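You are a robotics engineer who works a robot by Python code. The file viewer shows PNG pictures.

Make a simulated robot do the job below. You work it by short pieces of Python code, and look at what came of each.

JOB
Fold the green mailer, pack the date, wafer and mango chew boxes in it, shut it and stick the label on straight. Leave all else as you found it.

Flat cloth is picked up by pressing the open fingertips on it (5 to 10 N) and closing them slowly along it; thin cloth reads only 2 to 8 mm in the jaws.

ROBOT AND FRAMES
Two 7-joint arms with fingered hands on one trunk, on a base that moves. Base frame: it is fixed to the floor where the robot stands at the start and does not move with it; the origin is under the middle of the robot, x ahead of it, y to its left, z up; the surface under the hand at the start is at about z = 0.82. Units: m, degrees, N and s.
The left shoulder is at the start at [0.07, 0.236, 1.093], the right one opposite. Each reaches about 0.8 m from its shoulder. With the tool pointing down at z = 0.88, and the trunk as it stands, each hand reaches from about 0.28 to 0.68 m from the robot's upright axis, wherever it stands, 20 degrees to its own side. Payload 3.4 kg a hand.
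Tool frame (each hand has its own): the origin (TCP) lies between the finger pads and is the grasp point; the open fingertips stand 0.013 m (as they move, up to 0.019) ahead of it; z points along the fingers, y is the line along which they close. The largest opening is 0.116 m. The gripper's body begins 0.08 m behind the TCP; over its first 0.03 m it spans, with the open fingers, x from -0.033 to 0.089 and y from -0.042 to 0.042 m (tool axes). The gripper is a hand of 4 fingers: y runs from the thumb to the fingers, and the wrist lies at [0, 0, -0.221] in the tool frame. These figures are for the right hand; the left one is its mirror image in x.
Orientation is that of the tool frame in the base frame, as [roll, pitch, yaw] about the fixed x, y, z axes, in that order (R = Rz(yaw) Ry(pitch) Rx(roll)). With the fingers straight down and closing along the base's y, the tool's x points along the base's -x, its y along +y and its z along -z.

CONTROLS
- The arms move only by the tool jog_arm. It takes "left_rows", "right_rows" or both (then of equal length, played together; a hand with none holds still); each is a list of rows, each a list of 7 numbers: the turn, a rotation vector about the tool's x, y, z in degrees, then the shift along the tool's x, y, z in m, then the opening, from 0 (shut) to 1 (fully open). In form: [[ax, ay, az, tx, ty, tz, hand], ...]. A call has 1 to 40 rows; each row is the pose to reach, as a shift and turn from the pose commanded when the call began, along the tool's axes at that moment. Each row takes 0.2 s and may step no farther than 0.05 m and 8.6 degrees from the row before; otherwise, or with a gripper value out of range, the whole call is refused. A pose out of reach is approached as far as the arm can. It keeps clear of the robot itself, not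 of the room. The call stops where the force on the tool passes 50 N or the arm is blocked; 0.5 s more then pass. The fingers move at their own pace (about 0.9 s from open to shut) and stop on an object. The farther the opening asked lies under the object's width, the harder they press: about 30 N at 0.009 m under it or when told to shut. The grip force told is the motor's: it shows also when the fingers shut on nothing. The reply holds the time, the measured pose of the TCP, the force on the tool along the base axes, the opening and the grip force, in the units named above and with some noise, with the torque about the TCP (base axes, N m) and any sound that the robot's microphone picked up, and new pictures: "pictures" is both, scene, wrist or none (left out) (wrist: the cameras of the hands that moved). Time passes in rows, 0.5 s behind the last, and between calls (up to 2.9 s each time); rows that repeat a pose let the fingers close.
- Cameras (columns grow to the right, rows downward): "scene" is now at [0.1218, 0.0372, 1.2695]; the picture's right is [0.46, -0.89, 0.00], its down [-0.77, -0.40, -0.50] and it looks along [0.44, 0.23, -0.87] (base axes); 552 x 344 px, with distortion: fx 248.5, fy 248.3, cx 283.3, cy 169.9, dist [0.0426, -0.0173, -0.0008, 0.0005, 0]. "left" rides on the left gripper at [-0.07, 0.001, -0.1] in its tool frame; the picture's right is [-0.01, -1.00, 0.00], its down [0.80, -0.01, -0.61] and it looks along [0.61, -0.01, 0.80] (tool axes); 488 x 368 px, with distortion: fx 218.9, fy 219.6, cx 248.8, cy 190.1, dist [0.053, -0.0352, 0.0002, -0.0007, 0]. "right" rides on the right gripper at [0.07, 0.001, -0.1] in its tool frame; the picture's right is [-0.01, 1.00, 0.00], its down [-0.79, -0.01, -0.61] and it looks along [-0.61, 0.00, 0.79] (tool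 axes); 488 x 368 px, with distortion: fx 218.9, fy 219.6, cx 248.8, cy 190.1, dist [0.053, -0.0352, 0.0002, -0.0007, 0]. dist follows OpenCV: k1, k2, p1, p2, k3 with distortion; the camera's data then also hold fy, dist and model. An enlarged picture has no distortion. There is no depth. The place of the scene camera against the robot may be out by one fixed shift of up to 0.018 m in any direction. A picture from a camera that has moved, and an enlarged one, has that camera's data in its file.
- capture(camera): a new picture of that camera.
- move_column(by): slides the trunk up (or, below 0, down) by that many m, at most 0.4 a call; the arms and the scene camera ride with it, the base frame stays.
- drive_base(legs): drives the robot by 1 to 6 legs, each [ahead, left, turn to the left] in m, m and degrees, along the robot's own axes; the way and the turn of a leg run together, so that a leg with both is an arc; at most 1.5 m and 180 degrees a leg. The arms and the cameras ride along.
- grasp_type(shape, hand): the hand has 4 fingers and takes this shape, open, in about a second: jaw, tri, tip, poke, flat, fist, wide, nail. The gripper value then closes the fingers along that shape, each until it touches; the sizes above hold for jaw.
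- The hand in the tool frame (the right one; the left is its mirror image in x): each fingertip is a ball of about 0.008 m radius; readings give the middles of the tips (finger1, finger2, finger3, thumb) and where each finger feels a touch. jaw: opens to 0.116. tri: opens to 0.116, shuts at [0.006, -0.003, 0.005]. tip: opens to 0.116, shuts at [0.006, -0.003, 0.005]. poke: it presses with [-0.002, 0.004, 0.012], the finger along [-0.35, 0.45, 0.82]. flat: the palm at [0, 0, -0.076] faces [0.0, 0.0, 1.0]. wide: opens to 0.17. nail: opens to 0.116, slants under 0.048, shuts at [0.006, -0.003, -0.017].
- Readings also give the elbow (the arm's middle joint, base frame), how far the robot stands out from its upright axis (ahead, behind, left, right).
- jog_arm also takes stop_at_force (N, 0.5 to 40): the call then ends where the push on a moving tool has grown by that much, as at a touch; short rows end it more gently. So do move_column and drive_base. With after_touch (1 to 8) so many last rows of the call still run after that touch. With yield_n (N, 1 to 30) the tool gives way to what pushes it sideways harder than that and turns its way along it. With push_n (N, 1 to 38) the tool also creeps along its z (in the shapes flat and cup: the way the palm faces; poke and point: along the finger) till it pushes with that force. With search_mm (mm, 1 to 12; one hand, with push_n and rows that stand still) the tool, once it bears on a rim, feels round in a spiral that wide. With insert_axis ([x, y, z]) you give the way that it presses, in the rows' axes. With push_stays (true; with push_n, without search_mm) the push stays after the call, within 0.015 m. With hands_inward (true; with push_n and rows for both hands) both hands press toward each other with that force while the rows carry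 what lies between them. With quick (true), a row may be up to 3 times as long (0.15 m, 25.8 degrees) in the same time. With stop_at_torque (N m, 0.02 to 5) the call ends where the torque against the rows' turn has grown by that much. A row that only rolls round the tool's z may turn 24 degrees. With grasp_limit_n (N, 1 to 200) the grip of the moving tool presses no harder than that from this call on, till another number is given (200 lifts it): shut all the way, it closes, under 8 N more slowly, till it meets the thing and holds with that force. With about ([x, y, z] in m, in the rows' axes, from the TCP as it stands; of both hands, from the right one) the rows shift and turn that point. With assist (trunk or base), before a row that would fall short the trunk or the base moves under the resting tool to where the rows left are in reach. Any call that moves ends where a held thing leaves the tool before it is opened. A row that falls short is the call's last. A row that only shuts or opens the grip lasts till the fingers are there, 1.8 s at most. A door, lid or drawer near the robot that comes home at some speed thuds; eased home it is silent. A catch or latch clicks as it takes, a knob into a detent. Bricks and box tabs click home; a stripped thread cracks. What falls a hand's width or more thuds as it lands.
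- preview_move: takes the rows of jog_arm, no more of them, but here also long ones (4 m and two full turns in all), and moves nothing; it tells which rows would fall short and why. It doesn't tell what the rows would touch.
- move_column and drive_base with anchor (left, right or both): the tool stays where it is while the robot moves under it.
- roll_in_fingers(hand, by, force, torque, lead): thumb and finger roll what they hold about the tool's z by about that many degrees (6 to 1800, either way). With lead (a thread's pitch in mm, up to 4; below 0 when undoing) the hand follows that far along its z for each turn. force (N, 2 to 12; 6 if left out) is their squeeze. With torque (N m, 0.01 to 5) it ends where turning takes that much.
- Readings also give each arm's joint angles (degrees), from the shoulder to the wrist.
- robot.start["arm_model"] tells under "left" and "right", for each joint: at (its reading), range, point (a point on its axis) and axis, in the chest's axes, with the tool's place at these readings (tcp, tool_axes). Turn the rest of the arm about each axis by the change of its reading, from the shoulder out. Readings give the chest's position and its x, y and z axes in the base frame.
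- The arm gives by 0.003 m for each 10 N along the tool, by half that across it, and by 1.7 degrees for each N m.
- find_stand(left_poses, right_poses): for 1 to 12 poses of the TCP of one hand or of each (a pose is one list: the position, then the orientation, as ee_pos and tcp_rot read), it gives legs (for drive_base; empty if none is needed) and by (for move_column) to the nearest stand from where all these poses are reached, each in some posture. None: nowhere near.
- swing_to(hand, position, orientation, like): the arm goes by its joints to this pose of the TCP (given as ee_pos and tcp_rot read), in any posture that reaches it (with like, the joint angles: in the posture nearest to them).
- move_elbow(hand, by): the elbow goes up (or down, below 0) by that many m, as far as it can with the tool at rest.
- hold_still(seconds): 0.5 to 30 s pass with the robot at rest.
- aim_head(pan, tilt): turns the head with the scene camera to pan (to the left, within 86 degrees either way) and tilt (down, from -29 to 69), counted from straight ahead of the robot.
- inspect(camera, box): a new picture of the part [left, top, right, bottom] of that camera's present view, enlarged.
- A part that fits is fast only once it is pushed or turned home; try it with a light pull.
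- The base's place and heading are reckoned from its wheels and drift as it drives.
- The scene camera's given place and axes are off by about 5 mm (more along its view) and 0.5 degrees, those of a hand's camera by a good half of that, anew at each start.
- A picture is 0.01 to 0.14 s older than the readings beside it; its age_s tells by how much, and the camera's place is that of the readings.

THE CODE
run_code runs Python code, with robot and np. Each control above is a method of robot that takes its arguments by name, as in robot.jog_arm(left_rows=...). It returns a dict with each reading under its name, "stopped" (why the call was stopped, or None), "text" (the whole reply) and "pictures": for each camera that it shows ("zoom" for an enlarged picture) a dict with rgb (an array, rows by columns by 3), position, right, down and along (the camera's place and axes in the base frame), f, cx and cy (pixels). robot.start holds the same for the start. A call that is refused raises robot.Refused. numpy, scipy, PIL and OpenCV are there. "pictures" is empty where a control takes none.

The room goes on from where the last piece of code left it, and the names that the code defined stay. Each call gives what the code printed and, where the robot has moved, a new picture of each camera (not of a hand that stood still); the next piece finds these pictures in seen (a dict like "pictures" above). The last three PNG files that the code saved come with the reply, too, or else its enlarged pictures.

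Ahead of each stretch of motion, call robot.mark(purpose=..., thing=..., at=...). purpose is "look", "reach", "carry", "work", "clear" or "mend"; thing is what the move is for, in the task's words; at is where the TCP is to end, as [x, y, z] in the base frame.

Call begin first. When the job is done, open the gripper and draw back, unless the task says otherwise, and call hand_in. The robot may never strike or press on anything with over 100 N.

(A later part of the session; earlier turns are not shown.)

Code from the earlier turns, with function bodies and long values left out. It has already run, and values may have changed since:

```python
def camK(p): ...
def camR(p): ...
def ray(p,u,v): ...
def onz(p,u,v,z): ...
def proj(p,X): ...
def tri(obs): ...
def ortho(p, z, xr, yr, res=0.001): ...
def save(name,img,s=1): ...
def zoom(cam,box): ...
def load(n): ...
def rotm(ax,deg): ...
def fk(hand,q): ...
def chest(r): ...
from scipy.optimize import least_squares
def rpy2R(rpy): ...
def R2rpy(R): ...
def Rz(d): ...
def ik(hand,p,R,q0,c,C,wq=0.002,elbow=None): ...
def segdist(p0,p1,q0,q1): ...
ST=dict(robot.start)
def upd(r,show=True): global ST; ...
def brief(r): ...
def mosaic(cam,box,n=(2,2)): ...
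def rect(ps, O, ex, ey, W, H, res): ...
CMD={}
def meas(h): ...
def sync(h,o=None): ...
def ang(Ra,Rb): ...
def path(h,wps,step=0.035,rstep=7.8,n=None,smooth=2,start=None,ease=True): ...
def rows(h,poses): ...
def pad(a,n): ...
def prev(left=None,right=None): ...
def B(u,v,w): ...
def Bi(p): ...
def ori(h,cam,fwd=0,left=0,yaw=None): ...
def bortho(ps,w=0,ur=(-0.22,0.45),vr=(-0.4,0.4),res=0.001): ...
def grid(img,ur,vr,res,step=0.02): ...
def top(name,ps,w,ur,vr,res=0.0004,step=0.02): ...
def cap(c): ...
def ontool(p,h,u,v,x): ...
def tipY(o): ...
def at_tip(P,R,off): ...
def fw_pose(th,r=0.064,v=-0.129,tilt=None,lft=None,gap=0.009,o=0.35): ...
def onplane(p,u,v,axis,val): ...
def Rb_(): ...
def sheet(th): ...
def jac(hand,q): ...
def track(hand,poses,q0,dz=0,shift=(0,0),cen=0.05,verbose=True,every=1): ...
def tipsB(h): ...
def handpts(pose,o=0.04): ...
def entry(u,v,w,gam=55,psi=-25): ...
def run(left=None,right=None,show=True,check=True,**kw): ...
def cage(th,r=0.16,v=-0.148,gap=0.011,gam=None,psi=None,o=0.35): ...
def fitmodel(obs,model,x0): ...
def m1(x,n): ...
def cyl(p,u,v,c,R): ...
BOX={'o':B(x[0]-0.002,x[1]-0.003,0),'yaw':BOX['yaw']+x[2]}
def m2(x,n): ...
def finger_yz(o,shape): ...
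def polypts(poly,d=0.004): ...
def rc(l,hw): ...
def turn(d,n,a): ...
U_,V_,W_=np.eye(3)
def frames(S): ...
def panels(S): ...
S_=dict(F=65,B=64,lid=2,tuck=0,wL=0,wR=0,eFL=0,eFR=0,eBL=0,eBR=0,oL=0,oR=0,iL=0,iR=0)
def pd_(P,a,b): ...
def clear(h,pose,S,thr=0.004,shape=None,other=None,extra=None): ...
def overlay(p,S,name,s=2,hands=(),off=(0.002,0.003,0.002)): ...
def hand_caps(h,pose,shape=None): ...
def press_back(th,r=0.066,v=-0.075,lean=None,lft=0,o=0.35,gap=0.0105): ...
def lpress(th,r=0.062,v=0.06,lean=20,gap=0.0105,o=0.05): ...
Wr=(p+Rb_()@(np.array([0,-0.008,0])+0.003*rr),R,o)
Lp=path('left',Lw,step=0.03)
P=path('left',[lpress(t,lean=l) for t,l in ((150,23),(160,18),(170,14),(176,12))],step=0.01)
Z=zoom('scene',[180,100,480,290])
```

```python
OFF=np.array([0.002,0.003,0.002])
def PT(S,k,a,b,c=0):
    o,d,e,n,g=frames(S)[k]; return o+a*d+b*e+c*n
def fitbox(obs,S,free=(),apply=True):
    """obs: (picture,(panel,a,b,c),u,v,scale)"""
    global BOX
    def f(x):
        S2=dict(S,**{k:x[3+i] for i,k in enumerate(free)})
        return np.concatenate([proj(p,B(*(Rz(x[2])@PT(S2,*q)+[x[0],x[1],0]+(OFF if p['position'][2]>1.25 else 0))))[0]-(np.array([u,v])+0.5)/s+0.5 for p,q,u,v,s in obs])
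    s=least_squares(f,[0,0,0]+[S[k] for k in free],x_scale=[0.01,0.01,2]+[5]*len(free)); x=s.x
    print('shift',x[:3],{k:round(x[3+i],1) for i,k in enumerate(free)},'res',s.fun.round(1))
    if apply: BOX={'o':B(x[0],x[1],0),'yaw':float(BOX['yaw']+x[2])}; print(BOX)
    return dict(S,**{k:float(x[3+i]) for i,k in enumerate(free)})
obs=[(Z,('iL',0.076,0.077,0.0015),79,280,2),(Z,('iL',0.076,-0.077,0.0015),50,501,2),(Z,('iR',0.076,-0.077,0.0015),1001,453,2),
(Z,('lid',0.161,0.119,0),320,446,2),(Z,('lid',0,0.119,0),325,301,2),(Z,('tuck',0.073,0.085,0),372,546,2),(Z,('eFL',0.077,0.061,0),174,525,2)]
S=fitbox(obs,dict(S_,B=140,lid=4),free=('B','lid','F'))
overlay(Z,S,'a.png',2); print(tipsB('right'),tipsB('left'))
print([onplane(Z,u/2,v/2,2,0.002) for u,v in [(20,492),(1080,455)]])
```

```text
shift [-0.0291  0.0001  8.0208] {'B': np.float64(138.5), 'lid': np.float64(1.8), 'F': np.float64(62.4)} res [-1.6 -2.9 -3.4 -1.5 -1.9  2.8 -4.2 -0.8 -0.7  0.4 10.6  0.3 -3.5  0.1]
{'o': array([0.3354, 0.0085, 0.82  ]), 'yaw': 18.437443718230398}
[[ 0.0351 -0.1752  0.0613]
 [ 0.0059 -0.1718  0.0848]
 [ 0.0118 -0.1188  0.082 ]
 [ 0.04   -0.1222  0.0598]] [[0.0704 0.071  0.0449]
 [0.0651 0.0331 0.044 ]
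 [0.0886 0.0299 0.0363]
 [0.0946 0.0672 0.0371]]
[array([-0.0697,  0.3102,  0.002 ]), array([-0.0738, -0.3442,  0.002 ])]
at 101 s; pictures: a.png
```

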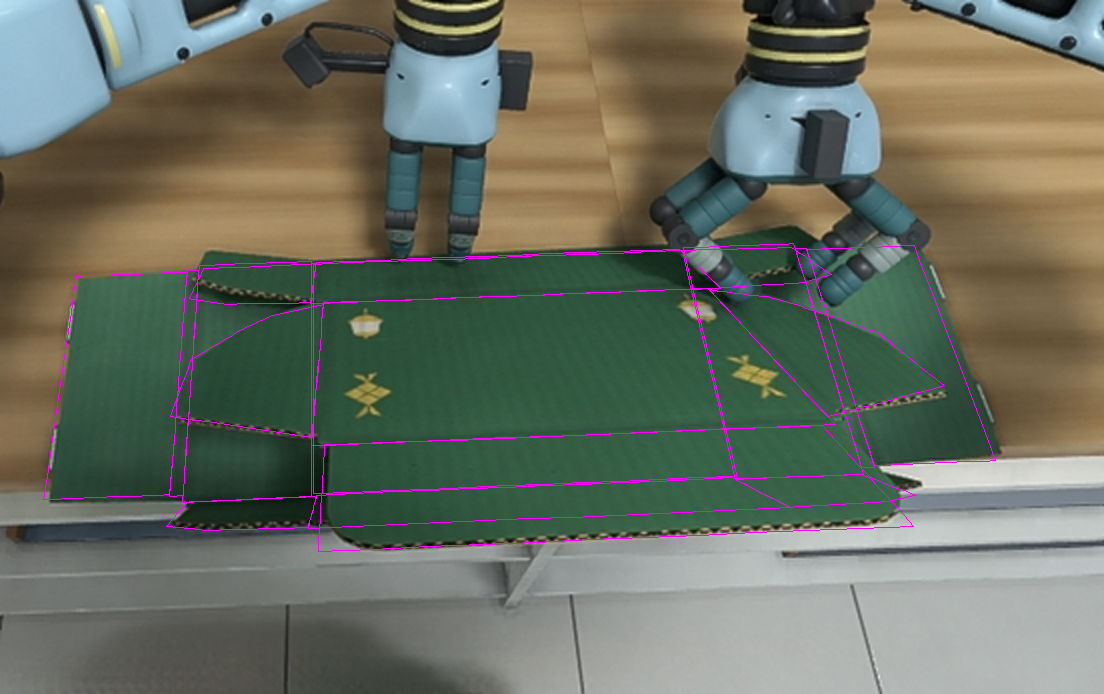

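```python
S=fitbox([o for o in obs if o[1][0]!='tuck'],S,free=('B','lid','F'))
Rv=ori('left',-270)
robot.mark(purpose='reach', thing='green mailer: hold its left side panel', at=B(0.003,0.254,0.016).tolist())
Lp=path('left',[(CMD['left'][0]+Rb_()@[0.012,0.005,0.025],None,0.05),(B(0.07,0.18,0.092),ori('left',-270,fwd=-14),0.15),(B(0.03,0.255,0.075),ori('left',-270,fwd=-4),0.6),(B(0.004,0.256,0.04),Rv,0.9),(B(0.004,0.256,0.018),Rv,0.9)],step=0.03)
for x in Lp[1::2]: print(Bi(x[0]).round(3),clear('left',x,S))
r=run(left=Lp,show=False)
r=run(left=[CMD['left']]*6,push_n=22,push_stays=True); print(tipsB('left'),tipsB('right'))
def cage2(th,r=0.16,v=-0.148,gap=0.011,pitch=0,o=0.35,**kw):
    p,R,o=cage(th,r=r,v=v,gap=gap,o=o,**kw); off=np.array([-0.019,-0.0256,-0.016]); t=p+R@off
    R=Rb_()@rotm([0,1,0],-pitch)@Rb_().T@R
    return (t-R@off,R,o)
ret=[(138,cage2(138,r=0.095,v=-0.128,gam=-95,psi=0,pitch=9,o=0.38)),(136,cage2(136,r=0.122,v=-0.148,gam=-92,psi=0,pitch=8,o=0.39)),(131,cage2(131,r=0.125,gam=-74,psi=5,v=-0.151,o=0.39,pitch=4)),(122,cage(122,r=0.128,gam=-50,psi=12,v=-0.15,o=0.38)),(110,cage(110,r=0.132,gam=-26)),(95,cage(95,r=0.135)),(80,cage(80,r=0.135)),(66,cage(66,r=0.135,v=-0.152))]
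for t,x in ret: print(t,Bi(x[0]).round(3),clear('right',x,dict(S,B=t,lid=0)))
```

```text
shift [ 0.0007 -0.0031  0.6346] {'B': np.float64(137.3), 'lid': np.float64(3.5), 'F': np.float64(64.2)} res [-0.5 -1.1 -0.8  0.8 -0.1 -0.   0.1 -0.   1.3 -0.1 -0.   0. ]
{'o': array([0.337 , 0.0058, 0.82  ]), 'yaw': 19.072086468968408}
[0.092 0.07  0.073] 
[0.081 0.124 0.082] 
[0.07  0.178 0.092] 
[0.045 0.227 0.081] 
[0.016 0.256 0.056] 
[0.004 0.256 0.018] f1tip/iL:1.6 f2tip/iL:1.6 f3tip/iL:1.6 thtip/iL:1.6
t=106.2 stopped=None
 left: p=[0.259, 0.2501, 0.833] rpy=[-180.0, -0.1, -70.9] F=[-1.8, 2.3, 22.1] M=[0.07, 0.19, 0.0] open=0.1039 grip=0.1 q=[60.3, 53.7, -87.1, 122.4, 63.7, -81.8, -106.8] elb=[0.0618, 0.4742, 1.1087]
 right: p=[0.3914, -0.1265, 0.8807] rpy=[175.6, 37.8, 11.1] F=[0.5, 0.1, 2.4] M=[0.01, 0.04, -0.03] open=0.0405 grip=0.0 q=[72.8, 42.4, -91.3, 83.0, -77.2, 105.4, -44.3] elb=[0.3425, -0.3172, 1.1364]
 left_mean force: [-1.27, 1.94, 18.05]
 left_still pressing with: 22
 left_touch: [[-0.0177, 0.0648, 0.0111], [0.019, 0.0646, 0.0111], [0.0186, -0.0635, 0.0107], [-0.0184, -0.064, 0.0113]]
 right_mean force: [0.36, 0.19, 1.53]
 right_touch: [None, None, [-0.0232, -0.0256, -0.0073], [0.0142, -0.0259, -0.0058]]
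 left joints allow a turn about the tool's z of: [70.0, -310.0]
  err left [-0.3  0.4  6.6] 0.0
[[-0.0543  0.2758  0.008 ]
 [-0.0542  0.2372  0.0094]
 [ 0.0662  0.2372  0.009 ]
 [ 0.0659  0.2758  0.0085]] [[ 0.0291 -0.1714  0.0623]
 [-0.     -0.1677  0.0859]
 [ 0.0063 -0.115   0.0837]
 [ 0.0346 -0.1185  0.0609]]
138 [ 0.011 -0.155  0.065] f3tip/wR:0.7 f3tip/lid:2.7
136 [-0.007 -0.174  0.084] f3tip/wR:0.9
131 [-0.01  -0.171  0.09 ] f3tip/wR:1.6
122 [-0.004 -0.159  0.103] f3tip/wR:2.2 thtip/wR:2.2
110 [ 0.017 -0.145  0.118] thtip/wR:1.0 f3tip/wR:1.2
95 [ 0.053 -0.135  0.13 ] thtip/wR:1.2 f3tip/wR:1.3
80 [ 0.09  -0.13   0.131] f3tip/wR:1.2 thtip/wR:1.2
66 [ 0.124 -0.13   0.125] thtip/wR:1.1 f3tip/wR:1.3
at 106 s; pictures: scene, left
```

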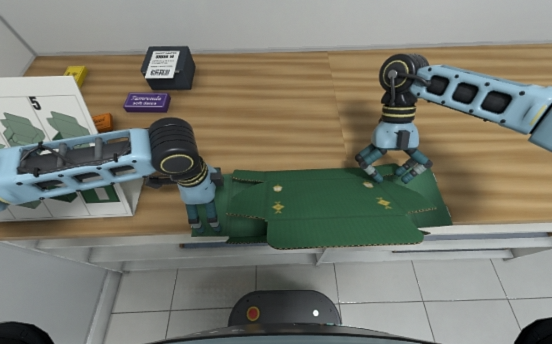

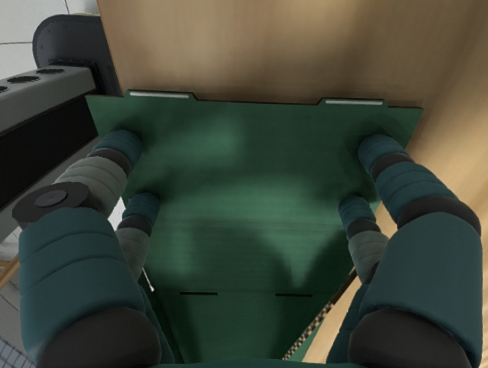

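```python
robot.mark(purpose='work', thing='green mailer: let the back wall stand up', at=ret[-1][1][0].tolist())
r=run(right=path('right',[x[1] for x in ret],step=0.025))
Z=zoom('scene',[140,10,520,260]); overlay(Z,dict(S,B=68,lid=2),'a.png',2)
```

```text
t=110.7 stopped=None
 left: p=[0.2599, 0.2476, 0.8349] rpy=[-179.8, -0.4, -70.8] F=[-1.1, 1.7, 21.8] M=[-0.16, 0.04, -0.05] open=0.1025 grip=0.4 q=[60.4, 54.2, -86.7, 122.8, 64.1, -81.5, -107.1] elb=[0.061, 0.4746, 1.1107]
 right: p=[0.4969, -0.077, 0.9442] rpy=[128.7, 63.7, -135.0] F=[-0.2, 0.3, 0.7] M=[-0.03, 0.0, -0.02] open=0.0404 grip=0.1 q=[59.0, 64.1, -82.7, 78.9, -16.9, 63.4, 3.3] elb=[0.2775, -0.4086, 1.1261]
 left_still pressing with: 22
 left_touch: [[-0.0215, 0.0601, 0.0118], [0.0167, 0.062, 0.0114], [0.0163, -0.0611, 0.0121], [-0.0193, -0.0587, 0.0125]]
 right joints allow a turn about the tool's z of: [180.0, -190.0]
  err right [-0.3 -0.4 -1.1] 0.1
at 111 s; pictures: scene, right, a.png
```

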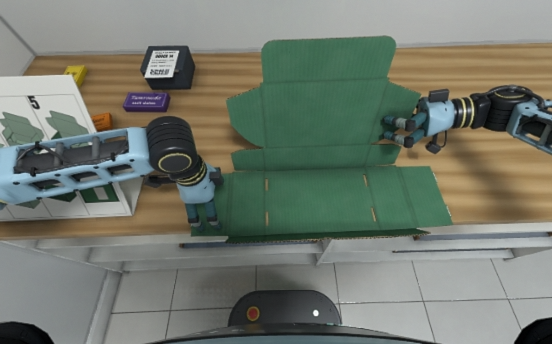

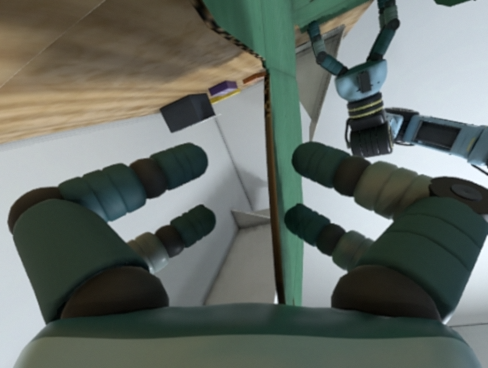

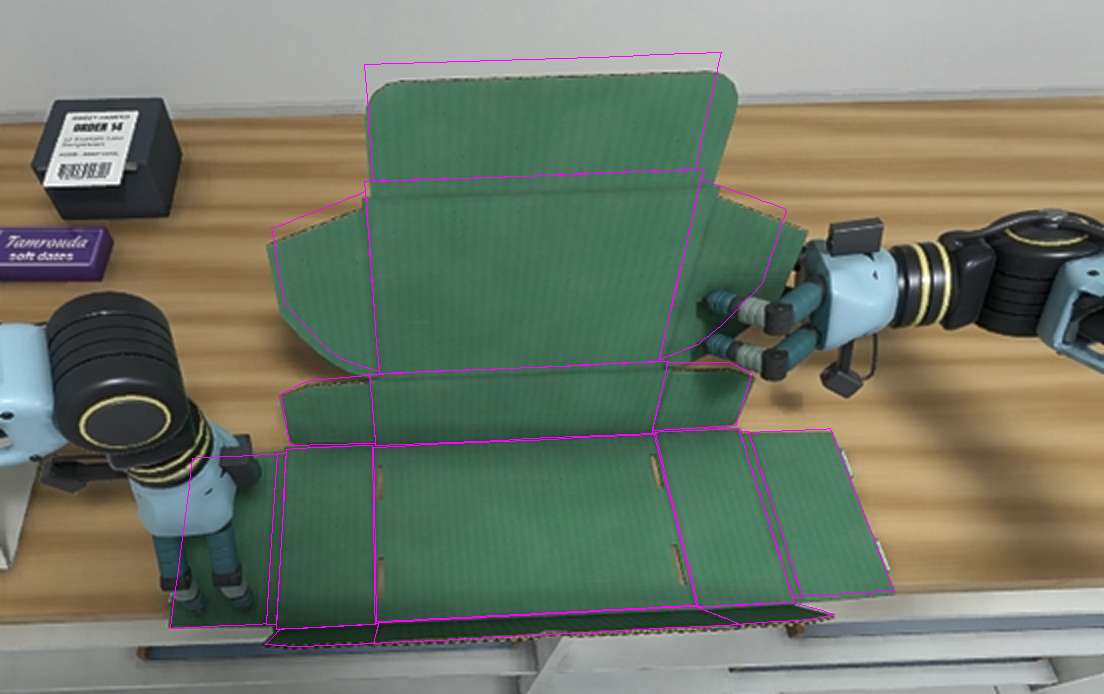

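```python
Za=zoom('scene',[215,130,345,250]); save('a.png',Za['rgb'],2)
Zb=zoom('scene',[335,125,465,245]); save('b.png',Zb['rgb'],2)
```

```text
at 111 s; pictures: a.png, b.png
```

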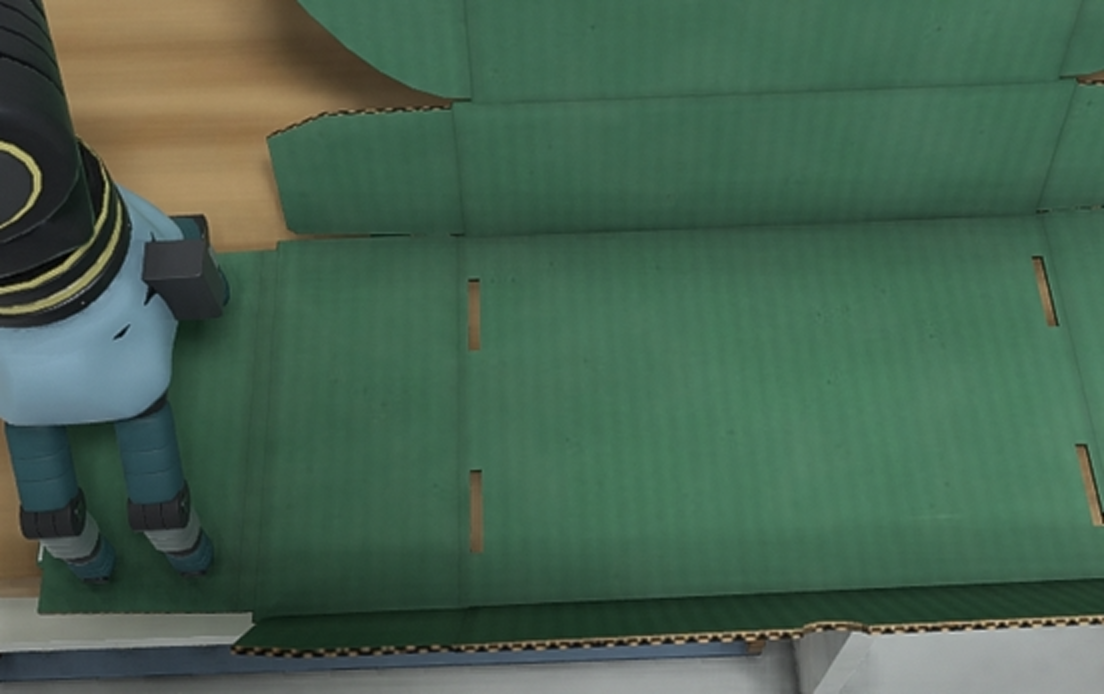

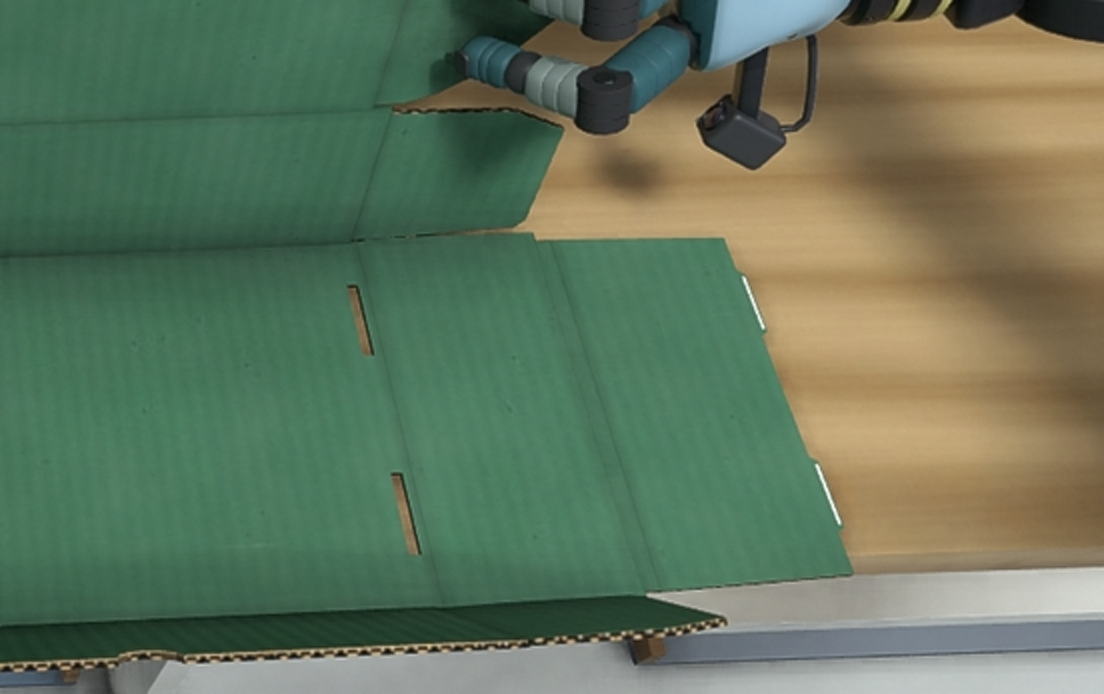

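```python
def slot(sd,k): return ('base',[0.060,0.027,-0.027,-0.060][k],0.1235*(1 if sd=='L' else -1),0.0015)
obs=[(Za,slot('L',0),474,280,2),(Za,slot('L',1),475,350,2),(Za,slot('L',2),476,471,2),(Za,slot('L',3),477,553,2),
(Zb,slot('R',0),352,286,2),(Zb,slot('R',1),369,355,2),(Zb,slot('R',2),396,474,2),(Zb,slot('R',3),415,555,2),
(Zb,('iR',0.076,0.077,0.0015),723,238,2),(Zb,('iR',0.076,-0.077,0.0015),853,574,2),(Za,('iL',0.076,-0.077,0.0015),38,612,2),
(Za,('B',0.077,0.127,0.0015),453,102,2),(Zb,('B',0.077,-0.127,0.0015),391,107,2),(Za,('F',0.077,0.012,0),803,632,2),(Za,('F',0.077,-0.012,0),868,630,2),
(Z,('lid',0.161,0.119,0),364,199,2),(Z,('lid',0.161,-0.119,0),720,186,2)]
S=fitbox(obs,dict(S_,B=72,lid=2),free=('B','lid','F'))
```

```text
shift [-0.0017  0.0004 -0.4585] {'B': np.float64(72.1), 'lid': np.float64(5.5), 'F': np.float64(64.3)} res [-0.6  0.2 -0.7 -0.3 -0.5 -0.1 -0.5 -1.1  0.9  0.4  0.4 -0.2  1.   0.   0.7 -1.2 -0.3 -0.1  0.3  0.8 -0.9  0.5 -0.4 -0.1 -0.2  0.3 -1.2  0.3  2.1 -0.3  0.2
 -0.2 -0.8  0.7]
{'o': array([0.3353, 0.0057, 0.82  ]), 'yaw': 18.613600498014787}
at 111 s; pictures: none, as the robot has not moved
```

```python
def ear_pose(h,wall,eps,th,al,be,re,hh,tip='in',o=0.3,gap=0.0105,shape='nail'):
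    sv=1 if h=='left' else -1; sg=-1 if wall=='F' else 1
    eh,n=turn(sg*U_,W_,th); eo=sv*V_; O=np.array([sg*0.081,sv*0.127,0.002])
    d,m=turn(eo,n,eps); a,am=turn(eo,n,al); b=np.radians(be)
    z=-(a*np.cos(b)+eh*np.sin(b)); cam=a*np.sin(b)-eh*np.cos(b)
    x=cam*(1 if h=='right' else -1); y=np.cross(z,x); R=Rb_()@np.array([x,y,z]).T
    sy=-np.sign(y@am); sx=(1 if h=='right' else -1)*{'in':-1,'out':1,'mid':0}[tip]
    t=finger_yz(o,shape)[2]
    return (at_tip(B(*(O+re*d+hh*eh-gap*m)),R,[sx*0.019,sy*t[0],t[1]]),R,o)
def ear_seq(h,wall,th0):
    T=[(0,0,25,42,0.064,0.036,'out',0.02),(5,6,26,43,0.064,0.036,'out',0.0105),(25,14,35,45,0.064,0.036,'out',0.0105),(48,10,50,48,0.066,0.035,'out',0.0105),(70,5,62,50,0.043,0.058,'in',0.0105),
       (92,0,76,52,0.050,0.055,'in',0.0105),(112,-6,88,55,0.056,0.052,'in',0.0105),(130,-12,98,57,0.058,0.050,'in',0.0105),(145,-16,105,58,0.058,0.050,'in',0.0105)]
    return [(e,th0+dt,ear_pose(h,wall,e,th0+dt,al,be,re,hh,tip,gap=g)) for e,dt,al,be,re,hh,tip,g in T]
S_.update(S)
Eb=ear_seq('right','B',72)
for e,t,x in Eb: print(e,t,Bi(x[0]).round(3),clear('right',x,dict(S_,B=t,eBR=e)))
pre=[cage(70,r=0.13,v=-0.215,o=0.35),ear_pose('right','B',0,72,15,35,0.115,0.06,'out',gap=0.022,o=0.33)]
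Pa=path('right',pre+[Eb[0][2]],step=0.025)
for x in Pa: print(Bi(x[0]).round(3),clear('right',x,S_))
Pb=path('right',[x[2] for x in Eb[1:]],step=0.02,start=Pa[-1])
r=prev(right=Pa+Pb); o=track('right',(Pa+Pb)[::3],ST['right_joint angles'])
```

```text
0 72 [ 0.102 -0.159  0.037] darkbox/wR:-2.8 f2tip/eBR:2.0
5 78 [ 0.084 -0.159  0.041] thtip/eBR:1.0
25 86 [ 0.061 -0.156  0.042] thtip/eBR:1.0
48 82 [ 0.048 -0.145  0.043] thtip/eBR:1.2 f3tip/eBR:2.2
70 77 [ 0.038 -0.133  0.046] f3tip/eBR:1.1
92 72 [ 0.033 -0.114  0.05 ] f3tip/eBR:1.2
112 66 [ 0.035 -0.093  0.053] f3tip/eBR:1.0
130 60 [ 0.046 -0.074  0.052] f3tip/eBR:1.2
145 56 [ 0.06  -0.061  0.048] f3tip/eBR:1.2
[ 0.125 -0.141  0.125] 
[ 0.119 -0.165  0.124] 
[ 0.114 -0.189  0.123] 
[ 0.111 -0.199  0.107] 
[ 0.108 -0.206  0.085] 
[ 0.105 -0.212  0.064] 
[ 0.104 -0.191  0.053] 
[ 0.103 -0.169  0.042] f2tip/eBR:3.7
[ 0.102 -0.159  0.037] darkbox/wR:-2.9 f2tip/eBR:1.8
23 rows: every row is in reach
right fingertips at the last pose, as now bent (base frame): [[0.389, -0.006, 0.879], [0.427, -0.002, 0.878], [0.432, -0.054, 0.887], [0.395, -0.058, 0.888]]
0 [ 58.  64. -81.  77. -18.  66.   3.] err 0 0 elbow [-0.19 -0.38  0.31] wrist [ 0.09 -0.35  0.19]
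1 [ 59.  65. -81.  69. -25.  75.   0.] err 0 0 elbow [-0.19 -0.38  0.31] wrist [ 0.09 -0.4   0.19]
2 [ 62.  65. -85.  78. -44.  65.  15.] err 0 0 elbow [-0.19 -0.38  0.32] wrist [ 0.09 -0.36  0.2 ]
3 [ 61.  69. -86.  93. -55.  51.  29.] err 0 0 elbow [-0.2  -0.39  0.32] wrist [ 0.06 -0.31  0.2 ]
4 [ 59.  83. -90. 119. -90.  28.  68.] err 0 0 elbow [-0.26 -0.41  0.35] wrist [-0.03 -0.26  0.21]
5 [  58.   79.  -86.  130. -122.   46.  122.] err 0 0 elbow [-0.25 -0.4   0.34] wrist [-0.05 -0.19  0.24]
6 [  51.   61.  -72.  128. -125.   78.  147.] err 0 0 elbow [-0.19 -0.37  0.29] wrist [-0.02 -0.12  0.27]
7 [  52.   38.  -67.  108. -121.  103.  159.] err 0 0 elbow [-0.12 -0.29  0.25] wrist [ 0.05 -0.04  0.27]
at 111 s; pictures: scene
```

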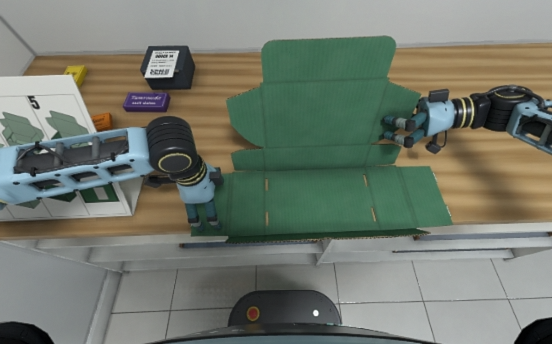

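```python
def ear_seq(h,wall,th0):
    T=[(0,0,25,35,0.066,0.034,'out',0.017),(5,6,27,37,0.065,0.035,'out',0.0105),(25,14,36,42,0.064,0.036,'out',0.0105),(48,10,50,47,0.066,0.035,'out',0.0105),(70,5,62,50,0.043,0.058,'in',0.0105),
       (92,0,76,52,0.050,0.055,'in',0.0105),(112,-6,88,55,0.056,0.052,'in',0.0105),(130,-12,98,57,0.058,0.050,'in',0.0105),(145,-16,105,58,0.058,0.050,'in',0.0105)]
    return [(e,th0+dt,ear_pose(h,wall,e,th0+dt,al,be,re,hh,tip,gap=g)) for e,dt,al,be,re,hh,tip,g in T]
Eb=ear_seq('right','B',72)
for e,t,x in Eb[:3]: print(e,t,Bi(x[0]).round(3),clear('right',x,dict(S_,B=t,eBR=e,wR=8)))
pre=[cage(73,r=0.13,v=-0.215,o=0.35),ear_pose('right','B',0,72,15,32,0.112,0.055,'out',gap=0.02,o=0.33)]
Pa=path('right',pre+[Eb[0][2]],step=0.025)
robot.mark(purpose='reach', thing='green mailer: back right ear', at=Pa[-1][0].tolist())
r=run(right=Pa)
```

```text
0 72 [ 0.099 -0.161  0.039] 
5 78 [ 0.085 -0.161  0.043] thtip/eBR:1.0
25 86 [ 0.062 -0.156  0.043] thtip/eBR:1.0
t=113.0 stopped=None
 left: p=[0.2599, 0.2476, 0.8349] rpy=[-179.8, -0.4, -70.8] F=[-1.6, 2.0, 22.1] M=[-0.19, -0.01, -0.04] open=0.1025 grip=0.7 q=[60.4, 54.2, -86.7, 122.8, 64.1, -81.5, -107.1] elb=[0.061, 0.4746, 1.1107]
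 right: p=[0.4808, -0.1146, 0.8591] rpy=[156.8, 44.7, -114.3] F=[0.5, 0.0, 0.3] M=[0.02, 0.0, -0.03] open=0.0349 grip=0.0 q=[61.6, 68.7, -89.2, 87.9, -42.9, 50.8, 19.3] elb=[0.2696, -0.4242, 1.1405]
 left_still pressing with: 22
 left_touch: [[-0.0211, 0.0612, 0.0115], [0.017, 0.0613, 0.0118], [0.0156, -0.061, 0.0116], [-0.0186, -0.0582, 0.0119]]
 right joints allow a turn about the tool's z of: [160.0, -200.0]
  err right [-0.1  1.   0.6] 0.1
at 113 s; pictures: scene, right
```

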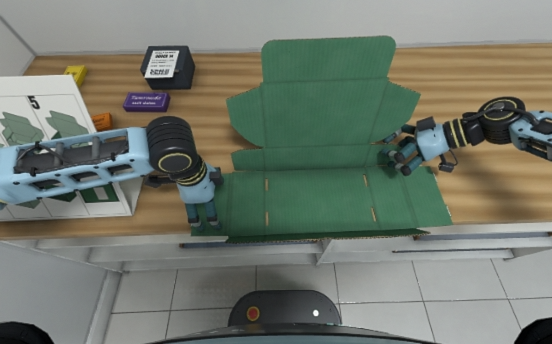

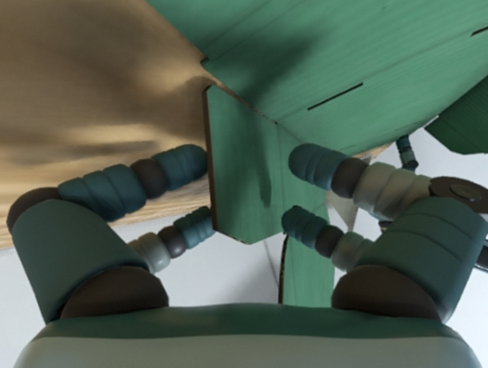

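```python
robot.mark(purpose='work', thing='green mailer: fold in the back right ear', at=Eb[-1][2][0].tolist())
r=run(right=path('right',[x[2] for x in Eb[1:6]],step=0.016))
```

```text
t=115.5 stopped=None
 left: p=[0.26, 0.2476, 0.8348] rpy=[-179.8, -0.4, -70.9] F=[-0.5, 2.4, 21.6] M=[-0.19, -0.03, -0.11] open=0.1028 grip=0.6 q=[60.2, 54.0, -87.0, 122.4, 63.7, -81.1, -107.2] elb=[0.0593, 0.4781, 1.1129]
 right: p=[0.4023, -0.0919, 0.8691] rpy=[175.3, 20.5, -149.8] F=[0.7, -0.2, -0.7] M=[0.03, 0.02, -0.03] open=0.0348 grip=0.0 q=[67.7, 70.9, -93.8, 131.8, -126.8, 60.5, 144.1] elb=[0.2643, -0.4292, 1.1564]
 left_still pressing with: 22
 left_touch: [[-0.0204, 0.061, 0.0118], [0.0169, 0.0619, 0.0118], [0.0171, -0.0606, 0.0123], [-0.0182, -0.0591, 0.0116]]
 right_touch: [None, None, [-0.0187, -0.0189, -0.0163], None]
 right joints allow a turn about the tool's z of: [30.0, -330.0]
  err right [-0.4  0.5 -0.9] 0.2
at 116 s; pictures: scene, right
```

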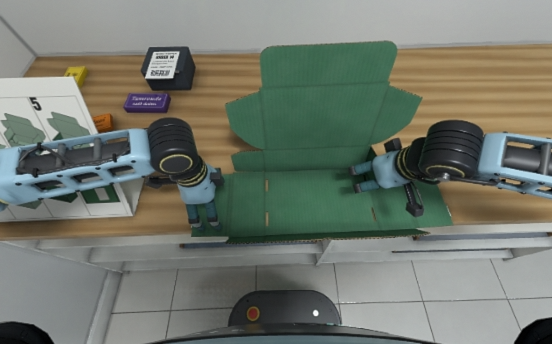

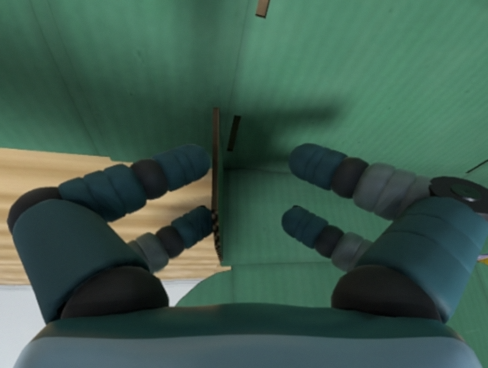

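```python
r=run(right=path('right',[x[2] for x in Eb[6:]],step=0.016))
save('a.png',cap('right')['rgb'],1.5)
Z=zoom('scene',[280,90,460,240]); overlay(Z,dict(S_,B=62,eBR=140),'b.png',2)
```

```text
t=117.2 stopped=None
 left: p=[0.2601, 0.2476, 0.8348] rpy=[-179.8, -0.5, -70.9] F=[-0.3, 0.9, 21.4] M=[-0.23, -0.02, -0.06] open=0.1029 grip=0.9 q=[60.5, 54.2, -86.7, 122.9, 64.2, -81.5, -107.0] elb=[0.0603, 0.475, 1.1103]
 right: p=[0.4103, -0.0329, 0.8671] rpy=[-171.7, -1.2, -174.3] F=[0.5, -1.7, 0.0] M=[0.01, -0.03, -0.03] open=0.035 grip=0.0 q=[74.4, 37.6, -91.7, 103.9, -105.4, 90.6, 167.7] elb=[0.3497, -0.2951, 1.1356]
 left_still pressing with: 22
 left_touch: [[-0.0211, 0.061, 0.0126], [0.0164, 0.063, 0.0122], [0.0158, -0.0608, 0.0121], [-0.0202, -0.0593, 0.0122]]
 right_touch: [None, None, [-0.0227, -0.0192, -0.0154], None]
 right joints allow a turn about the tool's z of: [0.0, -340.0]
  err right [-1.3  0.2 -0.9] 0.3
at 117 s; pictures: scene, right, a.png, b.png
```

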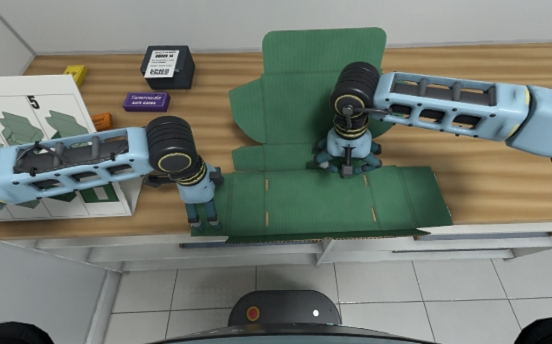

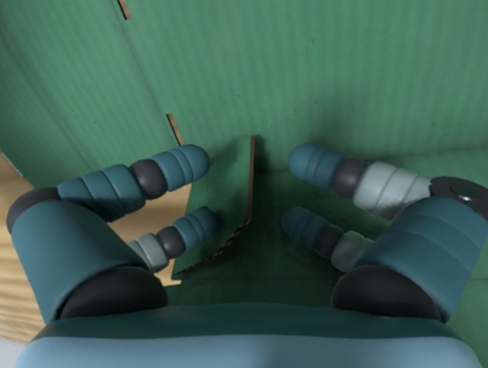

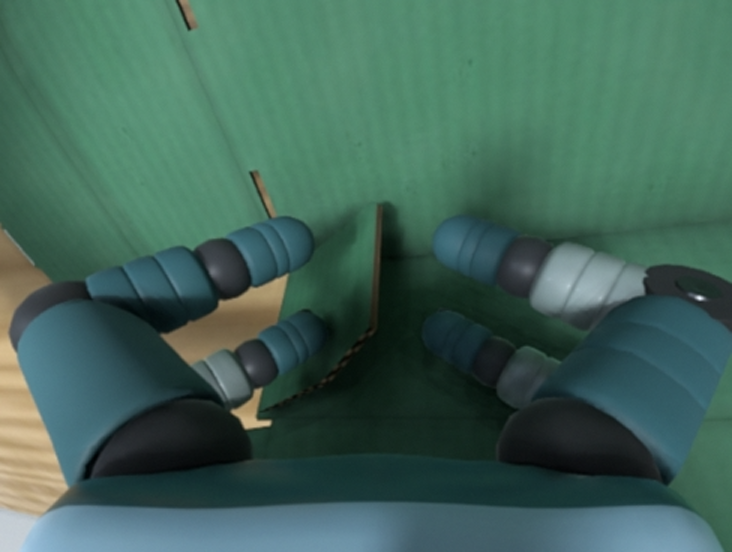

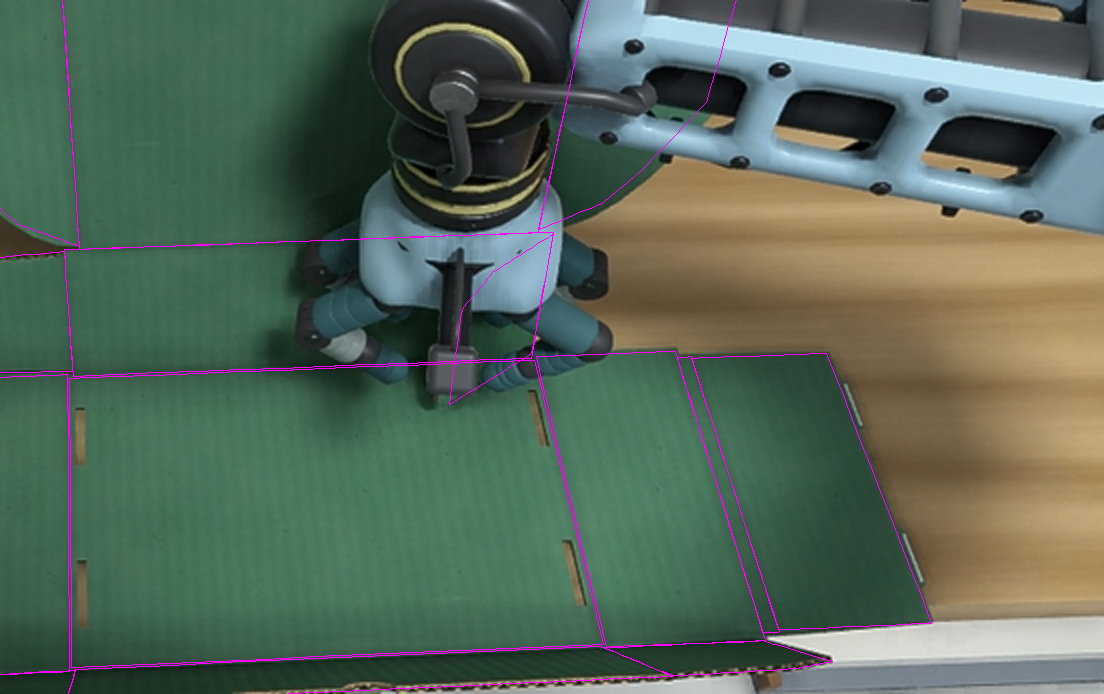

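```python
x1=ear_pose('right','B',160,59,104,58,0.056,0.050,'in'); print(clear('right',x1,dict(S_,B=59,eBR=160)))
rel=[(135,64,ear_pose('right','B',135,64,96,56,0.056,0.052,'in')),(110,69,ear_pose('right','B',110,69,84,54,0.056,0.054,'in')),(85,72,ear_pose('right','B',85,72,72,54,0.054,0.06,'in'))]
for e,t,x in rel: print(e,clear('right',x,dict(S_,B=t,eBR=e)))
Ef=ear_seq('right','F',64)
S_['eBR']=78
for e,t,x in Ef: print(e,t,Bi(x[0]).round(3),clear('right',x,dict(S_,F=t,eFR=e)))
tr=[(B(0.02,-0.15,0.10),ori('right',225,left=15),0.3),(B(-0.05,-0.21,0.10),ori('right',270,left=28),0.33),ear_pose('right','F',0,64,20,38,0.10,0.065,'out',gap=0.02,o=0.33),Ef[0][2]]
Pa=path('right',[x1],step=0.012); Pb=path('right',[x[2] for x in rel]+tr,step=0.028,start=Pa[-1])
for x in Pb[5:]: print(Bi(x[0]).round(3),clear('right',x,S_))
Pc=path('right',[x[2] for x in Ef[1:]],step=0.016,start=Pb[-1])
r=prev(right=Pa+Pb); r=prev(right=Pa+Pb[::2]+Pc)
```

```text
f3tip/eBR:1.0
135 f3tip/eBR:1.0
110 f3tip/eBR:1.0
85 f3tip/eBR:1.2
0 64 [-0.104 -0.161  0.036] 
5 70 [-0.09  -0.161  0.042] f1tip/eFR:1.0
25 78 [-0.068 -0.156  0.045] f1tip/eFR:1.0
48 74 [-0.055 -0.145  0.047] f1tip/eFR:1.2 f2tip/eFR:2.3
70 69 [-0.045 -0.133  0.052] f2tip/eFR:1.1
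92 64 [-0.04  -0.114  0.056] f2tip/eFR:1.2
112 58 [-0.042 -0.093  0.059] f2tip/eFR:1.0
130 52 [-0.054 -0.074  0.057] f2tip/eFR:1.2
145 48 [-0.067 -0.061  0.051] f2tip/eFR:1.2
[ 0.028 -0.126  0.062] f3tip/eBR:-3.3
[ 0.026 -0.133  0.073] f3tip/eBR:0.8
[ 0.024 -0.139  0.083] 
[ 0.021 -0.146  0.094] 
[ 0.015 -0.154  0.1  ] 
[ 0.004 -0.164  0.1  ] 
[-0.007 -0.173  0.1  ] 
[-0.018 -0.183  0.1  ] 
[-0.03  -0.193  0.1  ] 
[-0.041 -0.202  0.1  ] 
[-0.053 -0.209  0.099] 
[-0.066 -0.207  0.091] 
[-0.079 -0.204  0.084] 
[-0.092 -0.201  0.076] 
[-0.105 -0.198  0.069] 
[-0.115 -0.192  0.06 ] 
[-0.108 -0.171  0.043] 
[-0.104 -0.161  0.036] 
25 rows: every row is in reach
right fingertips at the last pose, as now bent (base frame): [[0.289, -0.214, 0.845], [0.262, -0.202, 0.869], [0.294, -0.169, 0.889], [0.321, -0.181, 0.865]]
29 rows: every row is in reach
right fingertips at the last pose, as now bent (base frame): [[0.315, -0.083, 0.894], [0.283, -0.103, 0.888], [0.259, -0.06, 0.879], [0.291, -0.04, 0.885]]
at 117 s; pictures: scene
```

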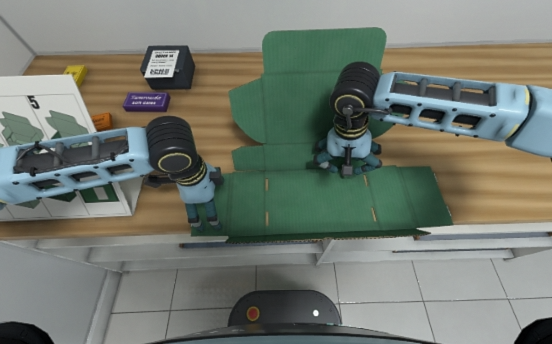

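```python
r=run(right=Pa,show=False); print(r['right_ft_force'],r.get('right_touch'))
robot.mark(purpose='reach', thing='green mailer: front right ear', at=Pb[-1][0].tolist())
r=run(right=Pb)
Z=zoom('scene',[290,110,470,260]); overlay(Z,S_,'b.png',2)
```

```text
[0.5, -0.5, -0.5] [None, None, [-0.0241, -0.0208, -0.0119], None]
t=123.7 stopped=None
 left: p=[0.2599, 0.2475, 0.8348] rpy=[-179.9, -0.5, -70.8] F=[0.0, 2.1, 21.5] M=[-0.28, 0.04, -0.09] open=0.1034 grip=0.9 q=[60.4, 54.2, -86.7, 122.6, 64.2, -81.4, -107.2] elb=[0.0583, 0.4787, 1.1109]
 right: p=[0.2852, -0.1801, 0.856] rpy=[-149.2, 39.1, -23.6] F=[0.0, -0.1, -0.8] M=[-0.01, -0.02, -0.02] open=0.0345 grip=0.0 q=[70.7, 96.0, -111.7, 119.5, -49.5, 51.2, -49.0] elb=[0.1638, -0.4818, 1.1932]
 left_still pressing with: 22
 left_touch: [[-0.0201, 0.06, 0.0115], [0.0158, 0.0628, 0.0116], [0.0164, -0.0624, 0.0119], [-0.0185, -0.0596, 0.0126]]
 right joints allow a turn about the tool's z of: [220.0, -120.0]
  err right [-2.9  0.5  0.4] 0.2
at 124 s; pictures: scene, right, b.png
```

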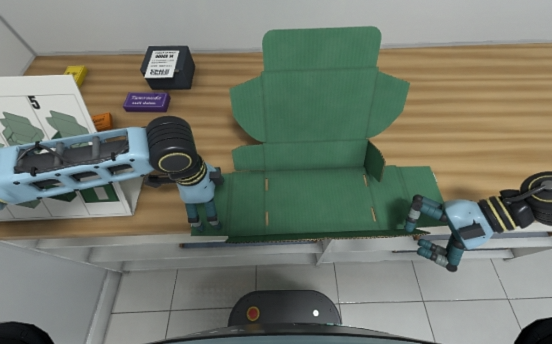

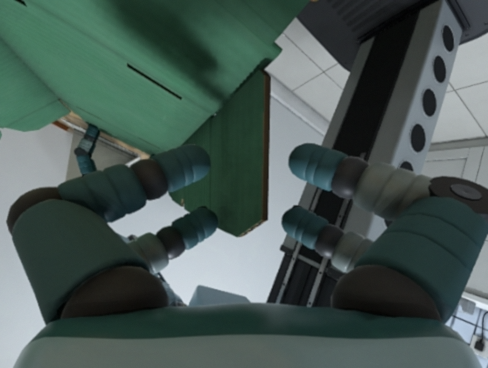

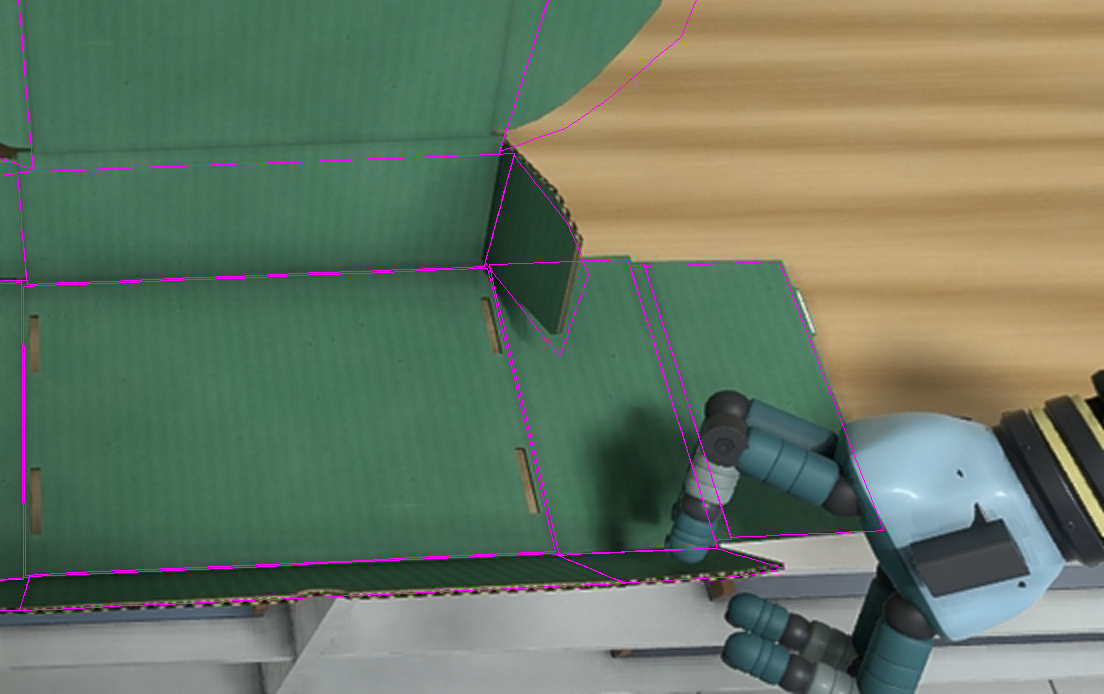

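```python
xf=ear_pose('right','F',160,51,104,58,0.056,0.050,'in')
robot.mark(purpose='work', thing='green mailer: fold in the front right ear', at=xf[0].tolist())
r=run(right=path('right',[x[2] for x in Ef[1:]]+[xf],step=0.018))
Z=zoom('scene',[270,110,470,270]); overlay(Z,dict(S_,B=65,F=52,eFR=158),'b.png',2)
```

```text
t=127.5 stopped=None
 left: p=[0.2601, 0.2475, 0.8347] rpy=[-179.8, -0.5, -70.8] F=[0.1, 0.4, 21.6] M=[-0.22, 0.0, 0.0] open=0.1034 grip=0.0 q=[60.4, 54.2, -86.7, 122.7, 64.2, -81.4, -107.0] elb=[0.0583, 0.4787, 1.1109]
 right: p=[0.2822, -0.0677, 0.8625] rpy=[171.1, -6.3, 30.2] F=[0.5, -0.6, 1.0] M=[0.0, 0.03, 0.0] open=0.0336 grip=0.0 q=[86.6, 43.1, -115.7, 139.3, -120.4, 82.8, -2.2] elb=[0.3475, -0.3196, 1.1719]
 left_still pressing with: 22
 left_touch: [[-0.0206, 0.061, 0.012], [0.0164, 0.0631, 0.0119], [0.0158, -0.0625, 0.012], [-0.0198, -0.0586, 0.0122]]
 right_touch: [None, [-0.0244, 0.0228, -0.0088], None, None]
 right joints allow a turn about the tool's z of: [200.0, -180.0]
  err right [-0.4  0.9  0.6] 0.4
at 128 s; pictures: scene, right, b.png
```

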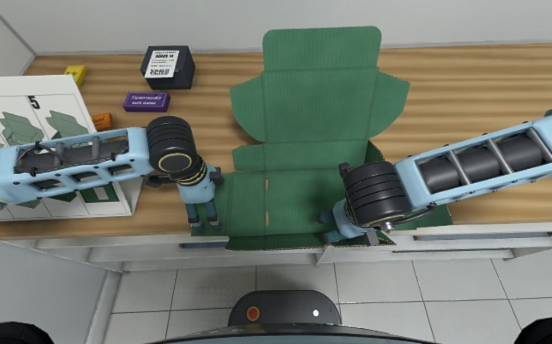

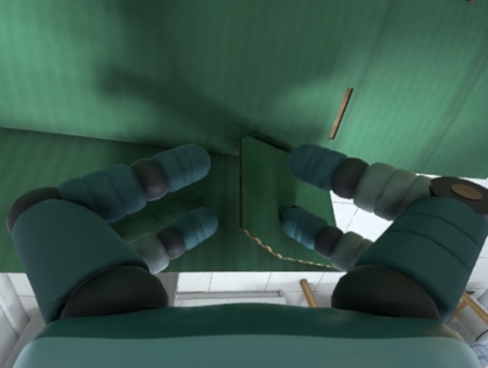

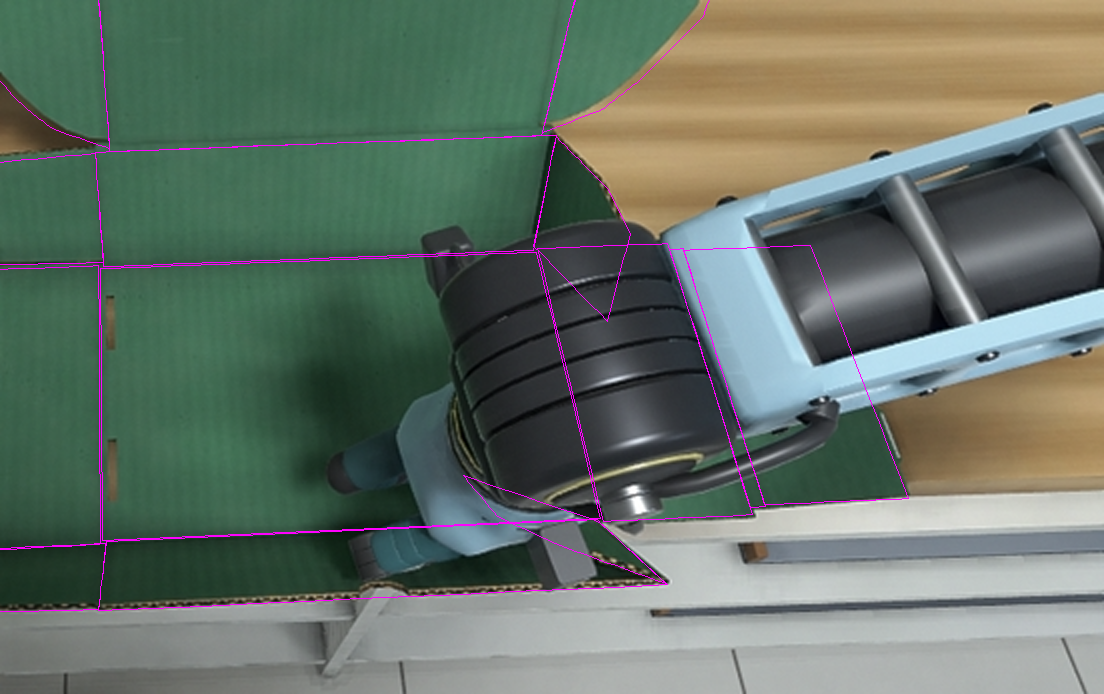

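```python
rel=[ear_pose('right','F',135,56,96,56,0.056,0.052,'in'),ear_pose('right','F',110,61,84,54,0.056,0.054,'in'),ear_pose('right','F',86,63,72,54,0.054,0.06,'in')]
Rv=ori('right',270)
tr=[(B(-0.03,-0.155,0.108),ori('right',320,left=12),0.3),(B(-0.005,-0.24,0.10),ori('right',285,left=4),0.7),(B(0.004,-0.258,0.05),Rv,0.9)]
P=path('right',rel+tr,step=0.028)
S_.update(B=65,F=62,eFR=79,eBR=79)
for x in P[5:]: print(Bi(x[0]).round(3),clear('right',x,S_))
robot.mark(purpose='reach', thing='green mailer: hold its right side panel', at=P[-1][0].tolist())
r=run(right=P,show=False)
r=run(left=path('left',[(B(0.004,0.258,0.05),None,0.9)],step=0.025),show=False)
r=upd(robot.drive_base(legs=[[-0.06,-0.09,2.5]],anchor='both')); sync('left'); sync('right')
print(r['robot x, y, heading'])
```

```text
[-0.037 -0.127  0.072] f2tip/eFR:-2.1
[-0.034 -0.138  0.086] 
[-0.032 -0.148  0.099] 
[-0.028 -0.161  0.107] 
[-0.023 -0.179  0.106] 
[-0.018 -0.197  0.104] 
[-0.013 -0.214  0.102] 
[-0.007 -0.232  0.101] 
[-0.002 -0.245  0.086] 
[ 0.002 -0.254  0.062] 
[ 0.004 -0.258  0.05 ] 
t=136.0 stopped=None
 left: p=[0.2567, 0.2518, 0.8702] rpy=[-179.8, 0.2, -70.6] F=[-0.3, 1.1, 0.5] M=[0.0, 0.03, 0.01] open=0.1051 grip=0.0 q=[64.9, 60.8, -81.0, 112.5, 73.4, -82.5, -127.4] elb=[-0.0127, 0.3895, 1.1408]
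 right: p=[0.4202, -0.2352, 0.8695] rpy=[179.8, -0.4, -71.6] F=[0.2, 0.1, 0.1] M=[0.01, 0.0, -0.04] open=0.1052 grip=0.0 q=[86.3, 63.7, -105.7, 111.6, -98.8, 73.3, 49.4] elb=[0.2854, -0.4886, 1.1847]
[-0.068, -0.117, 18.6]
at 136 s; pictures: scene, right, left
```

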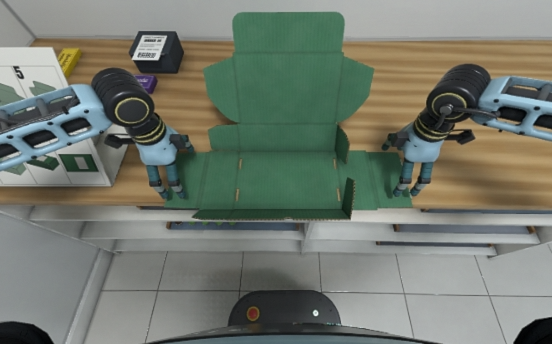

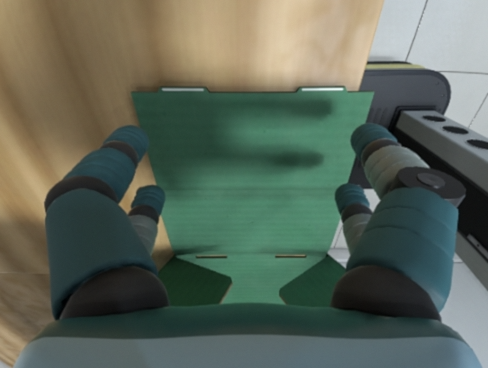

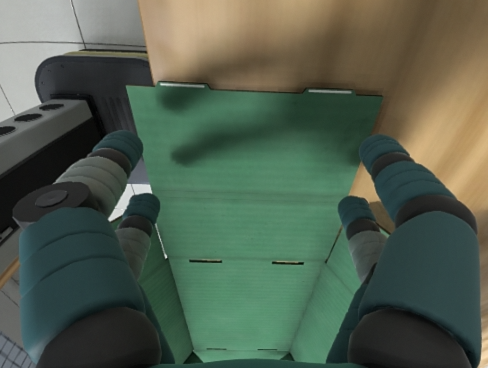

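```python
Za=zoom('scene',[160,110,290,230]); save('a.png',Za['rgb'],2)
Zb=zoom('scene',[290,110,420,230]); save('b.png',Zb['rgb'],2)
RR=cap('right'); LL=cap('left')
save('c.png',np.hstack([LL['rgb'],RR['rgb']]),1.5)
```

```text
at 136 s; pictures: a.png, b.png, c.png
```

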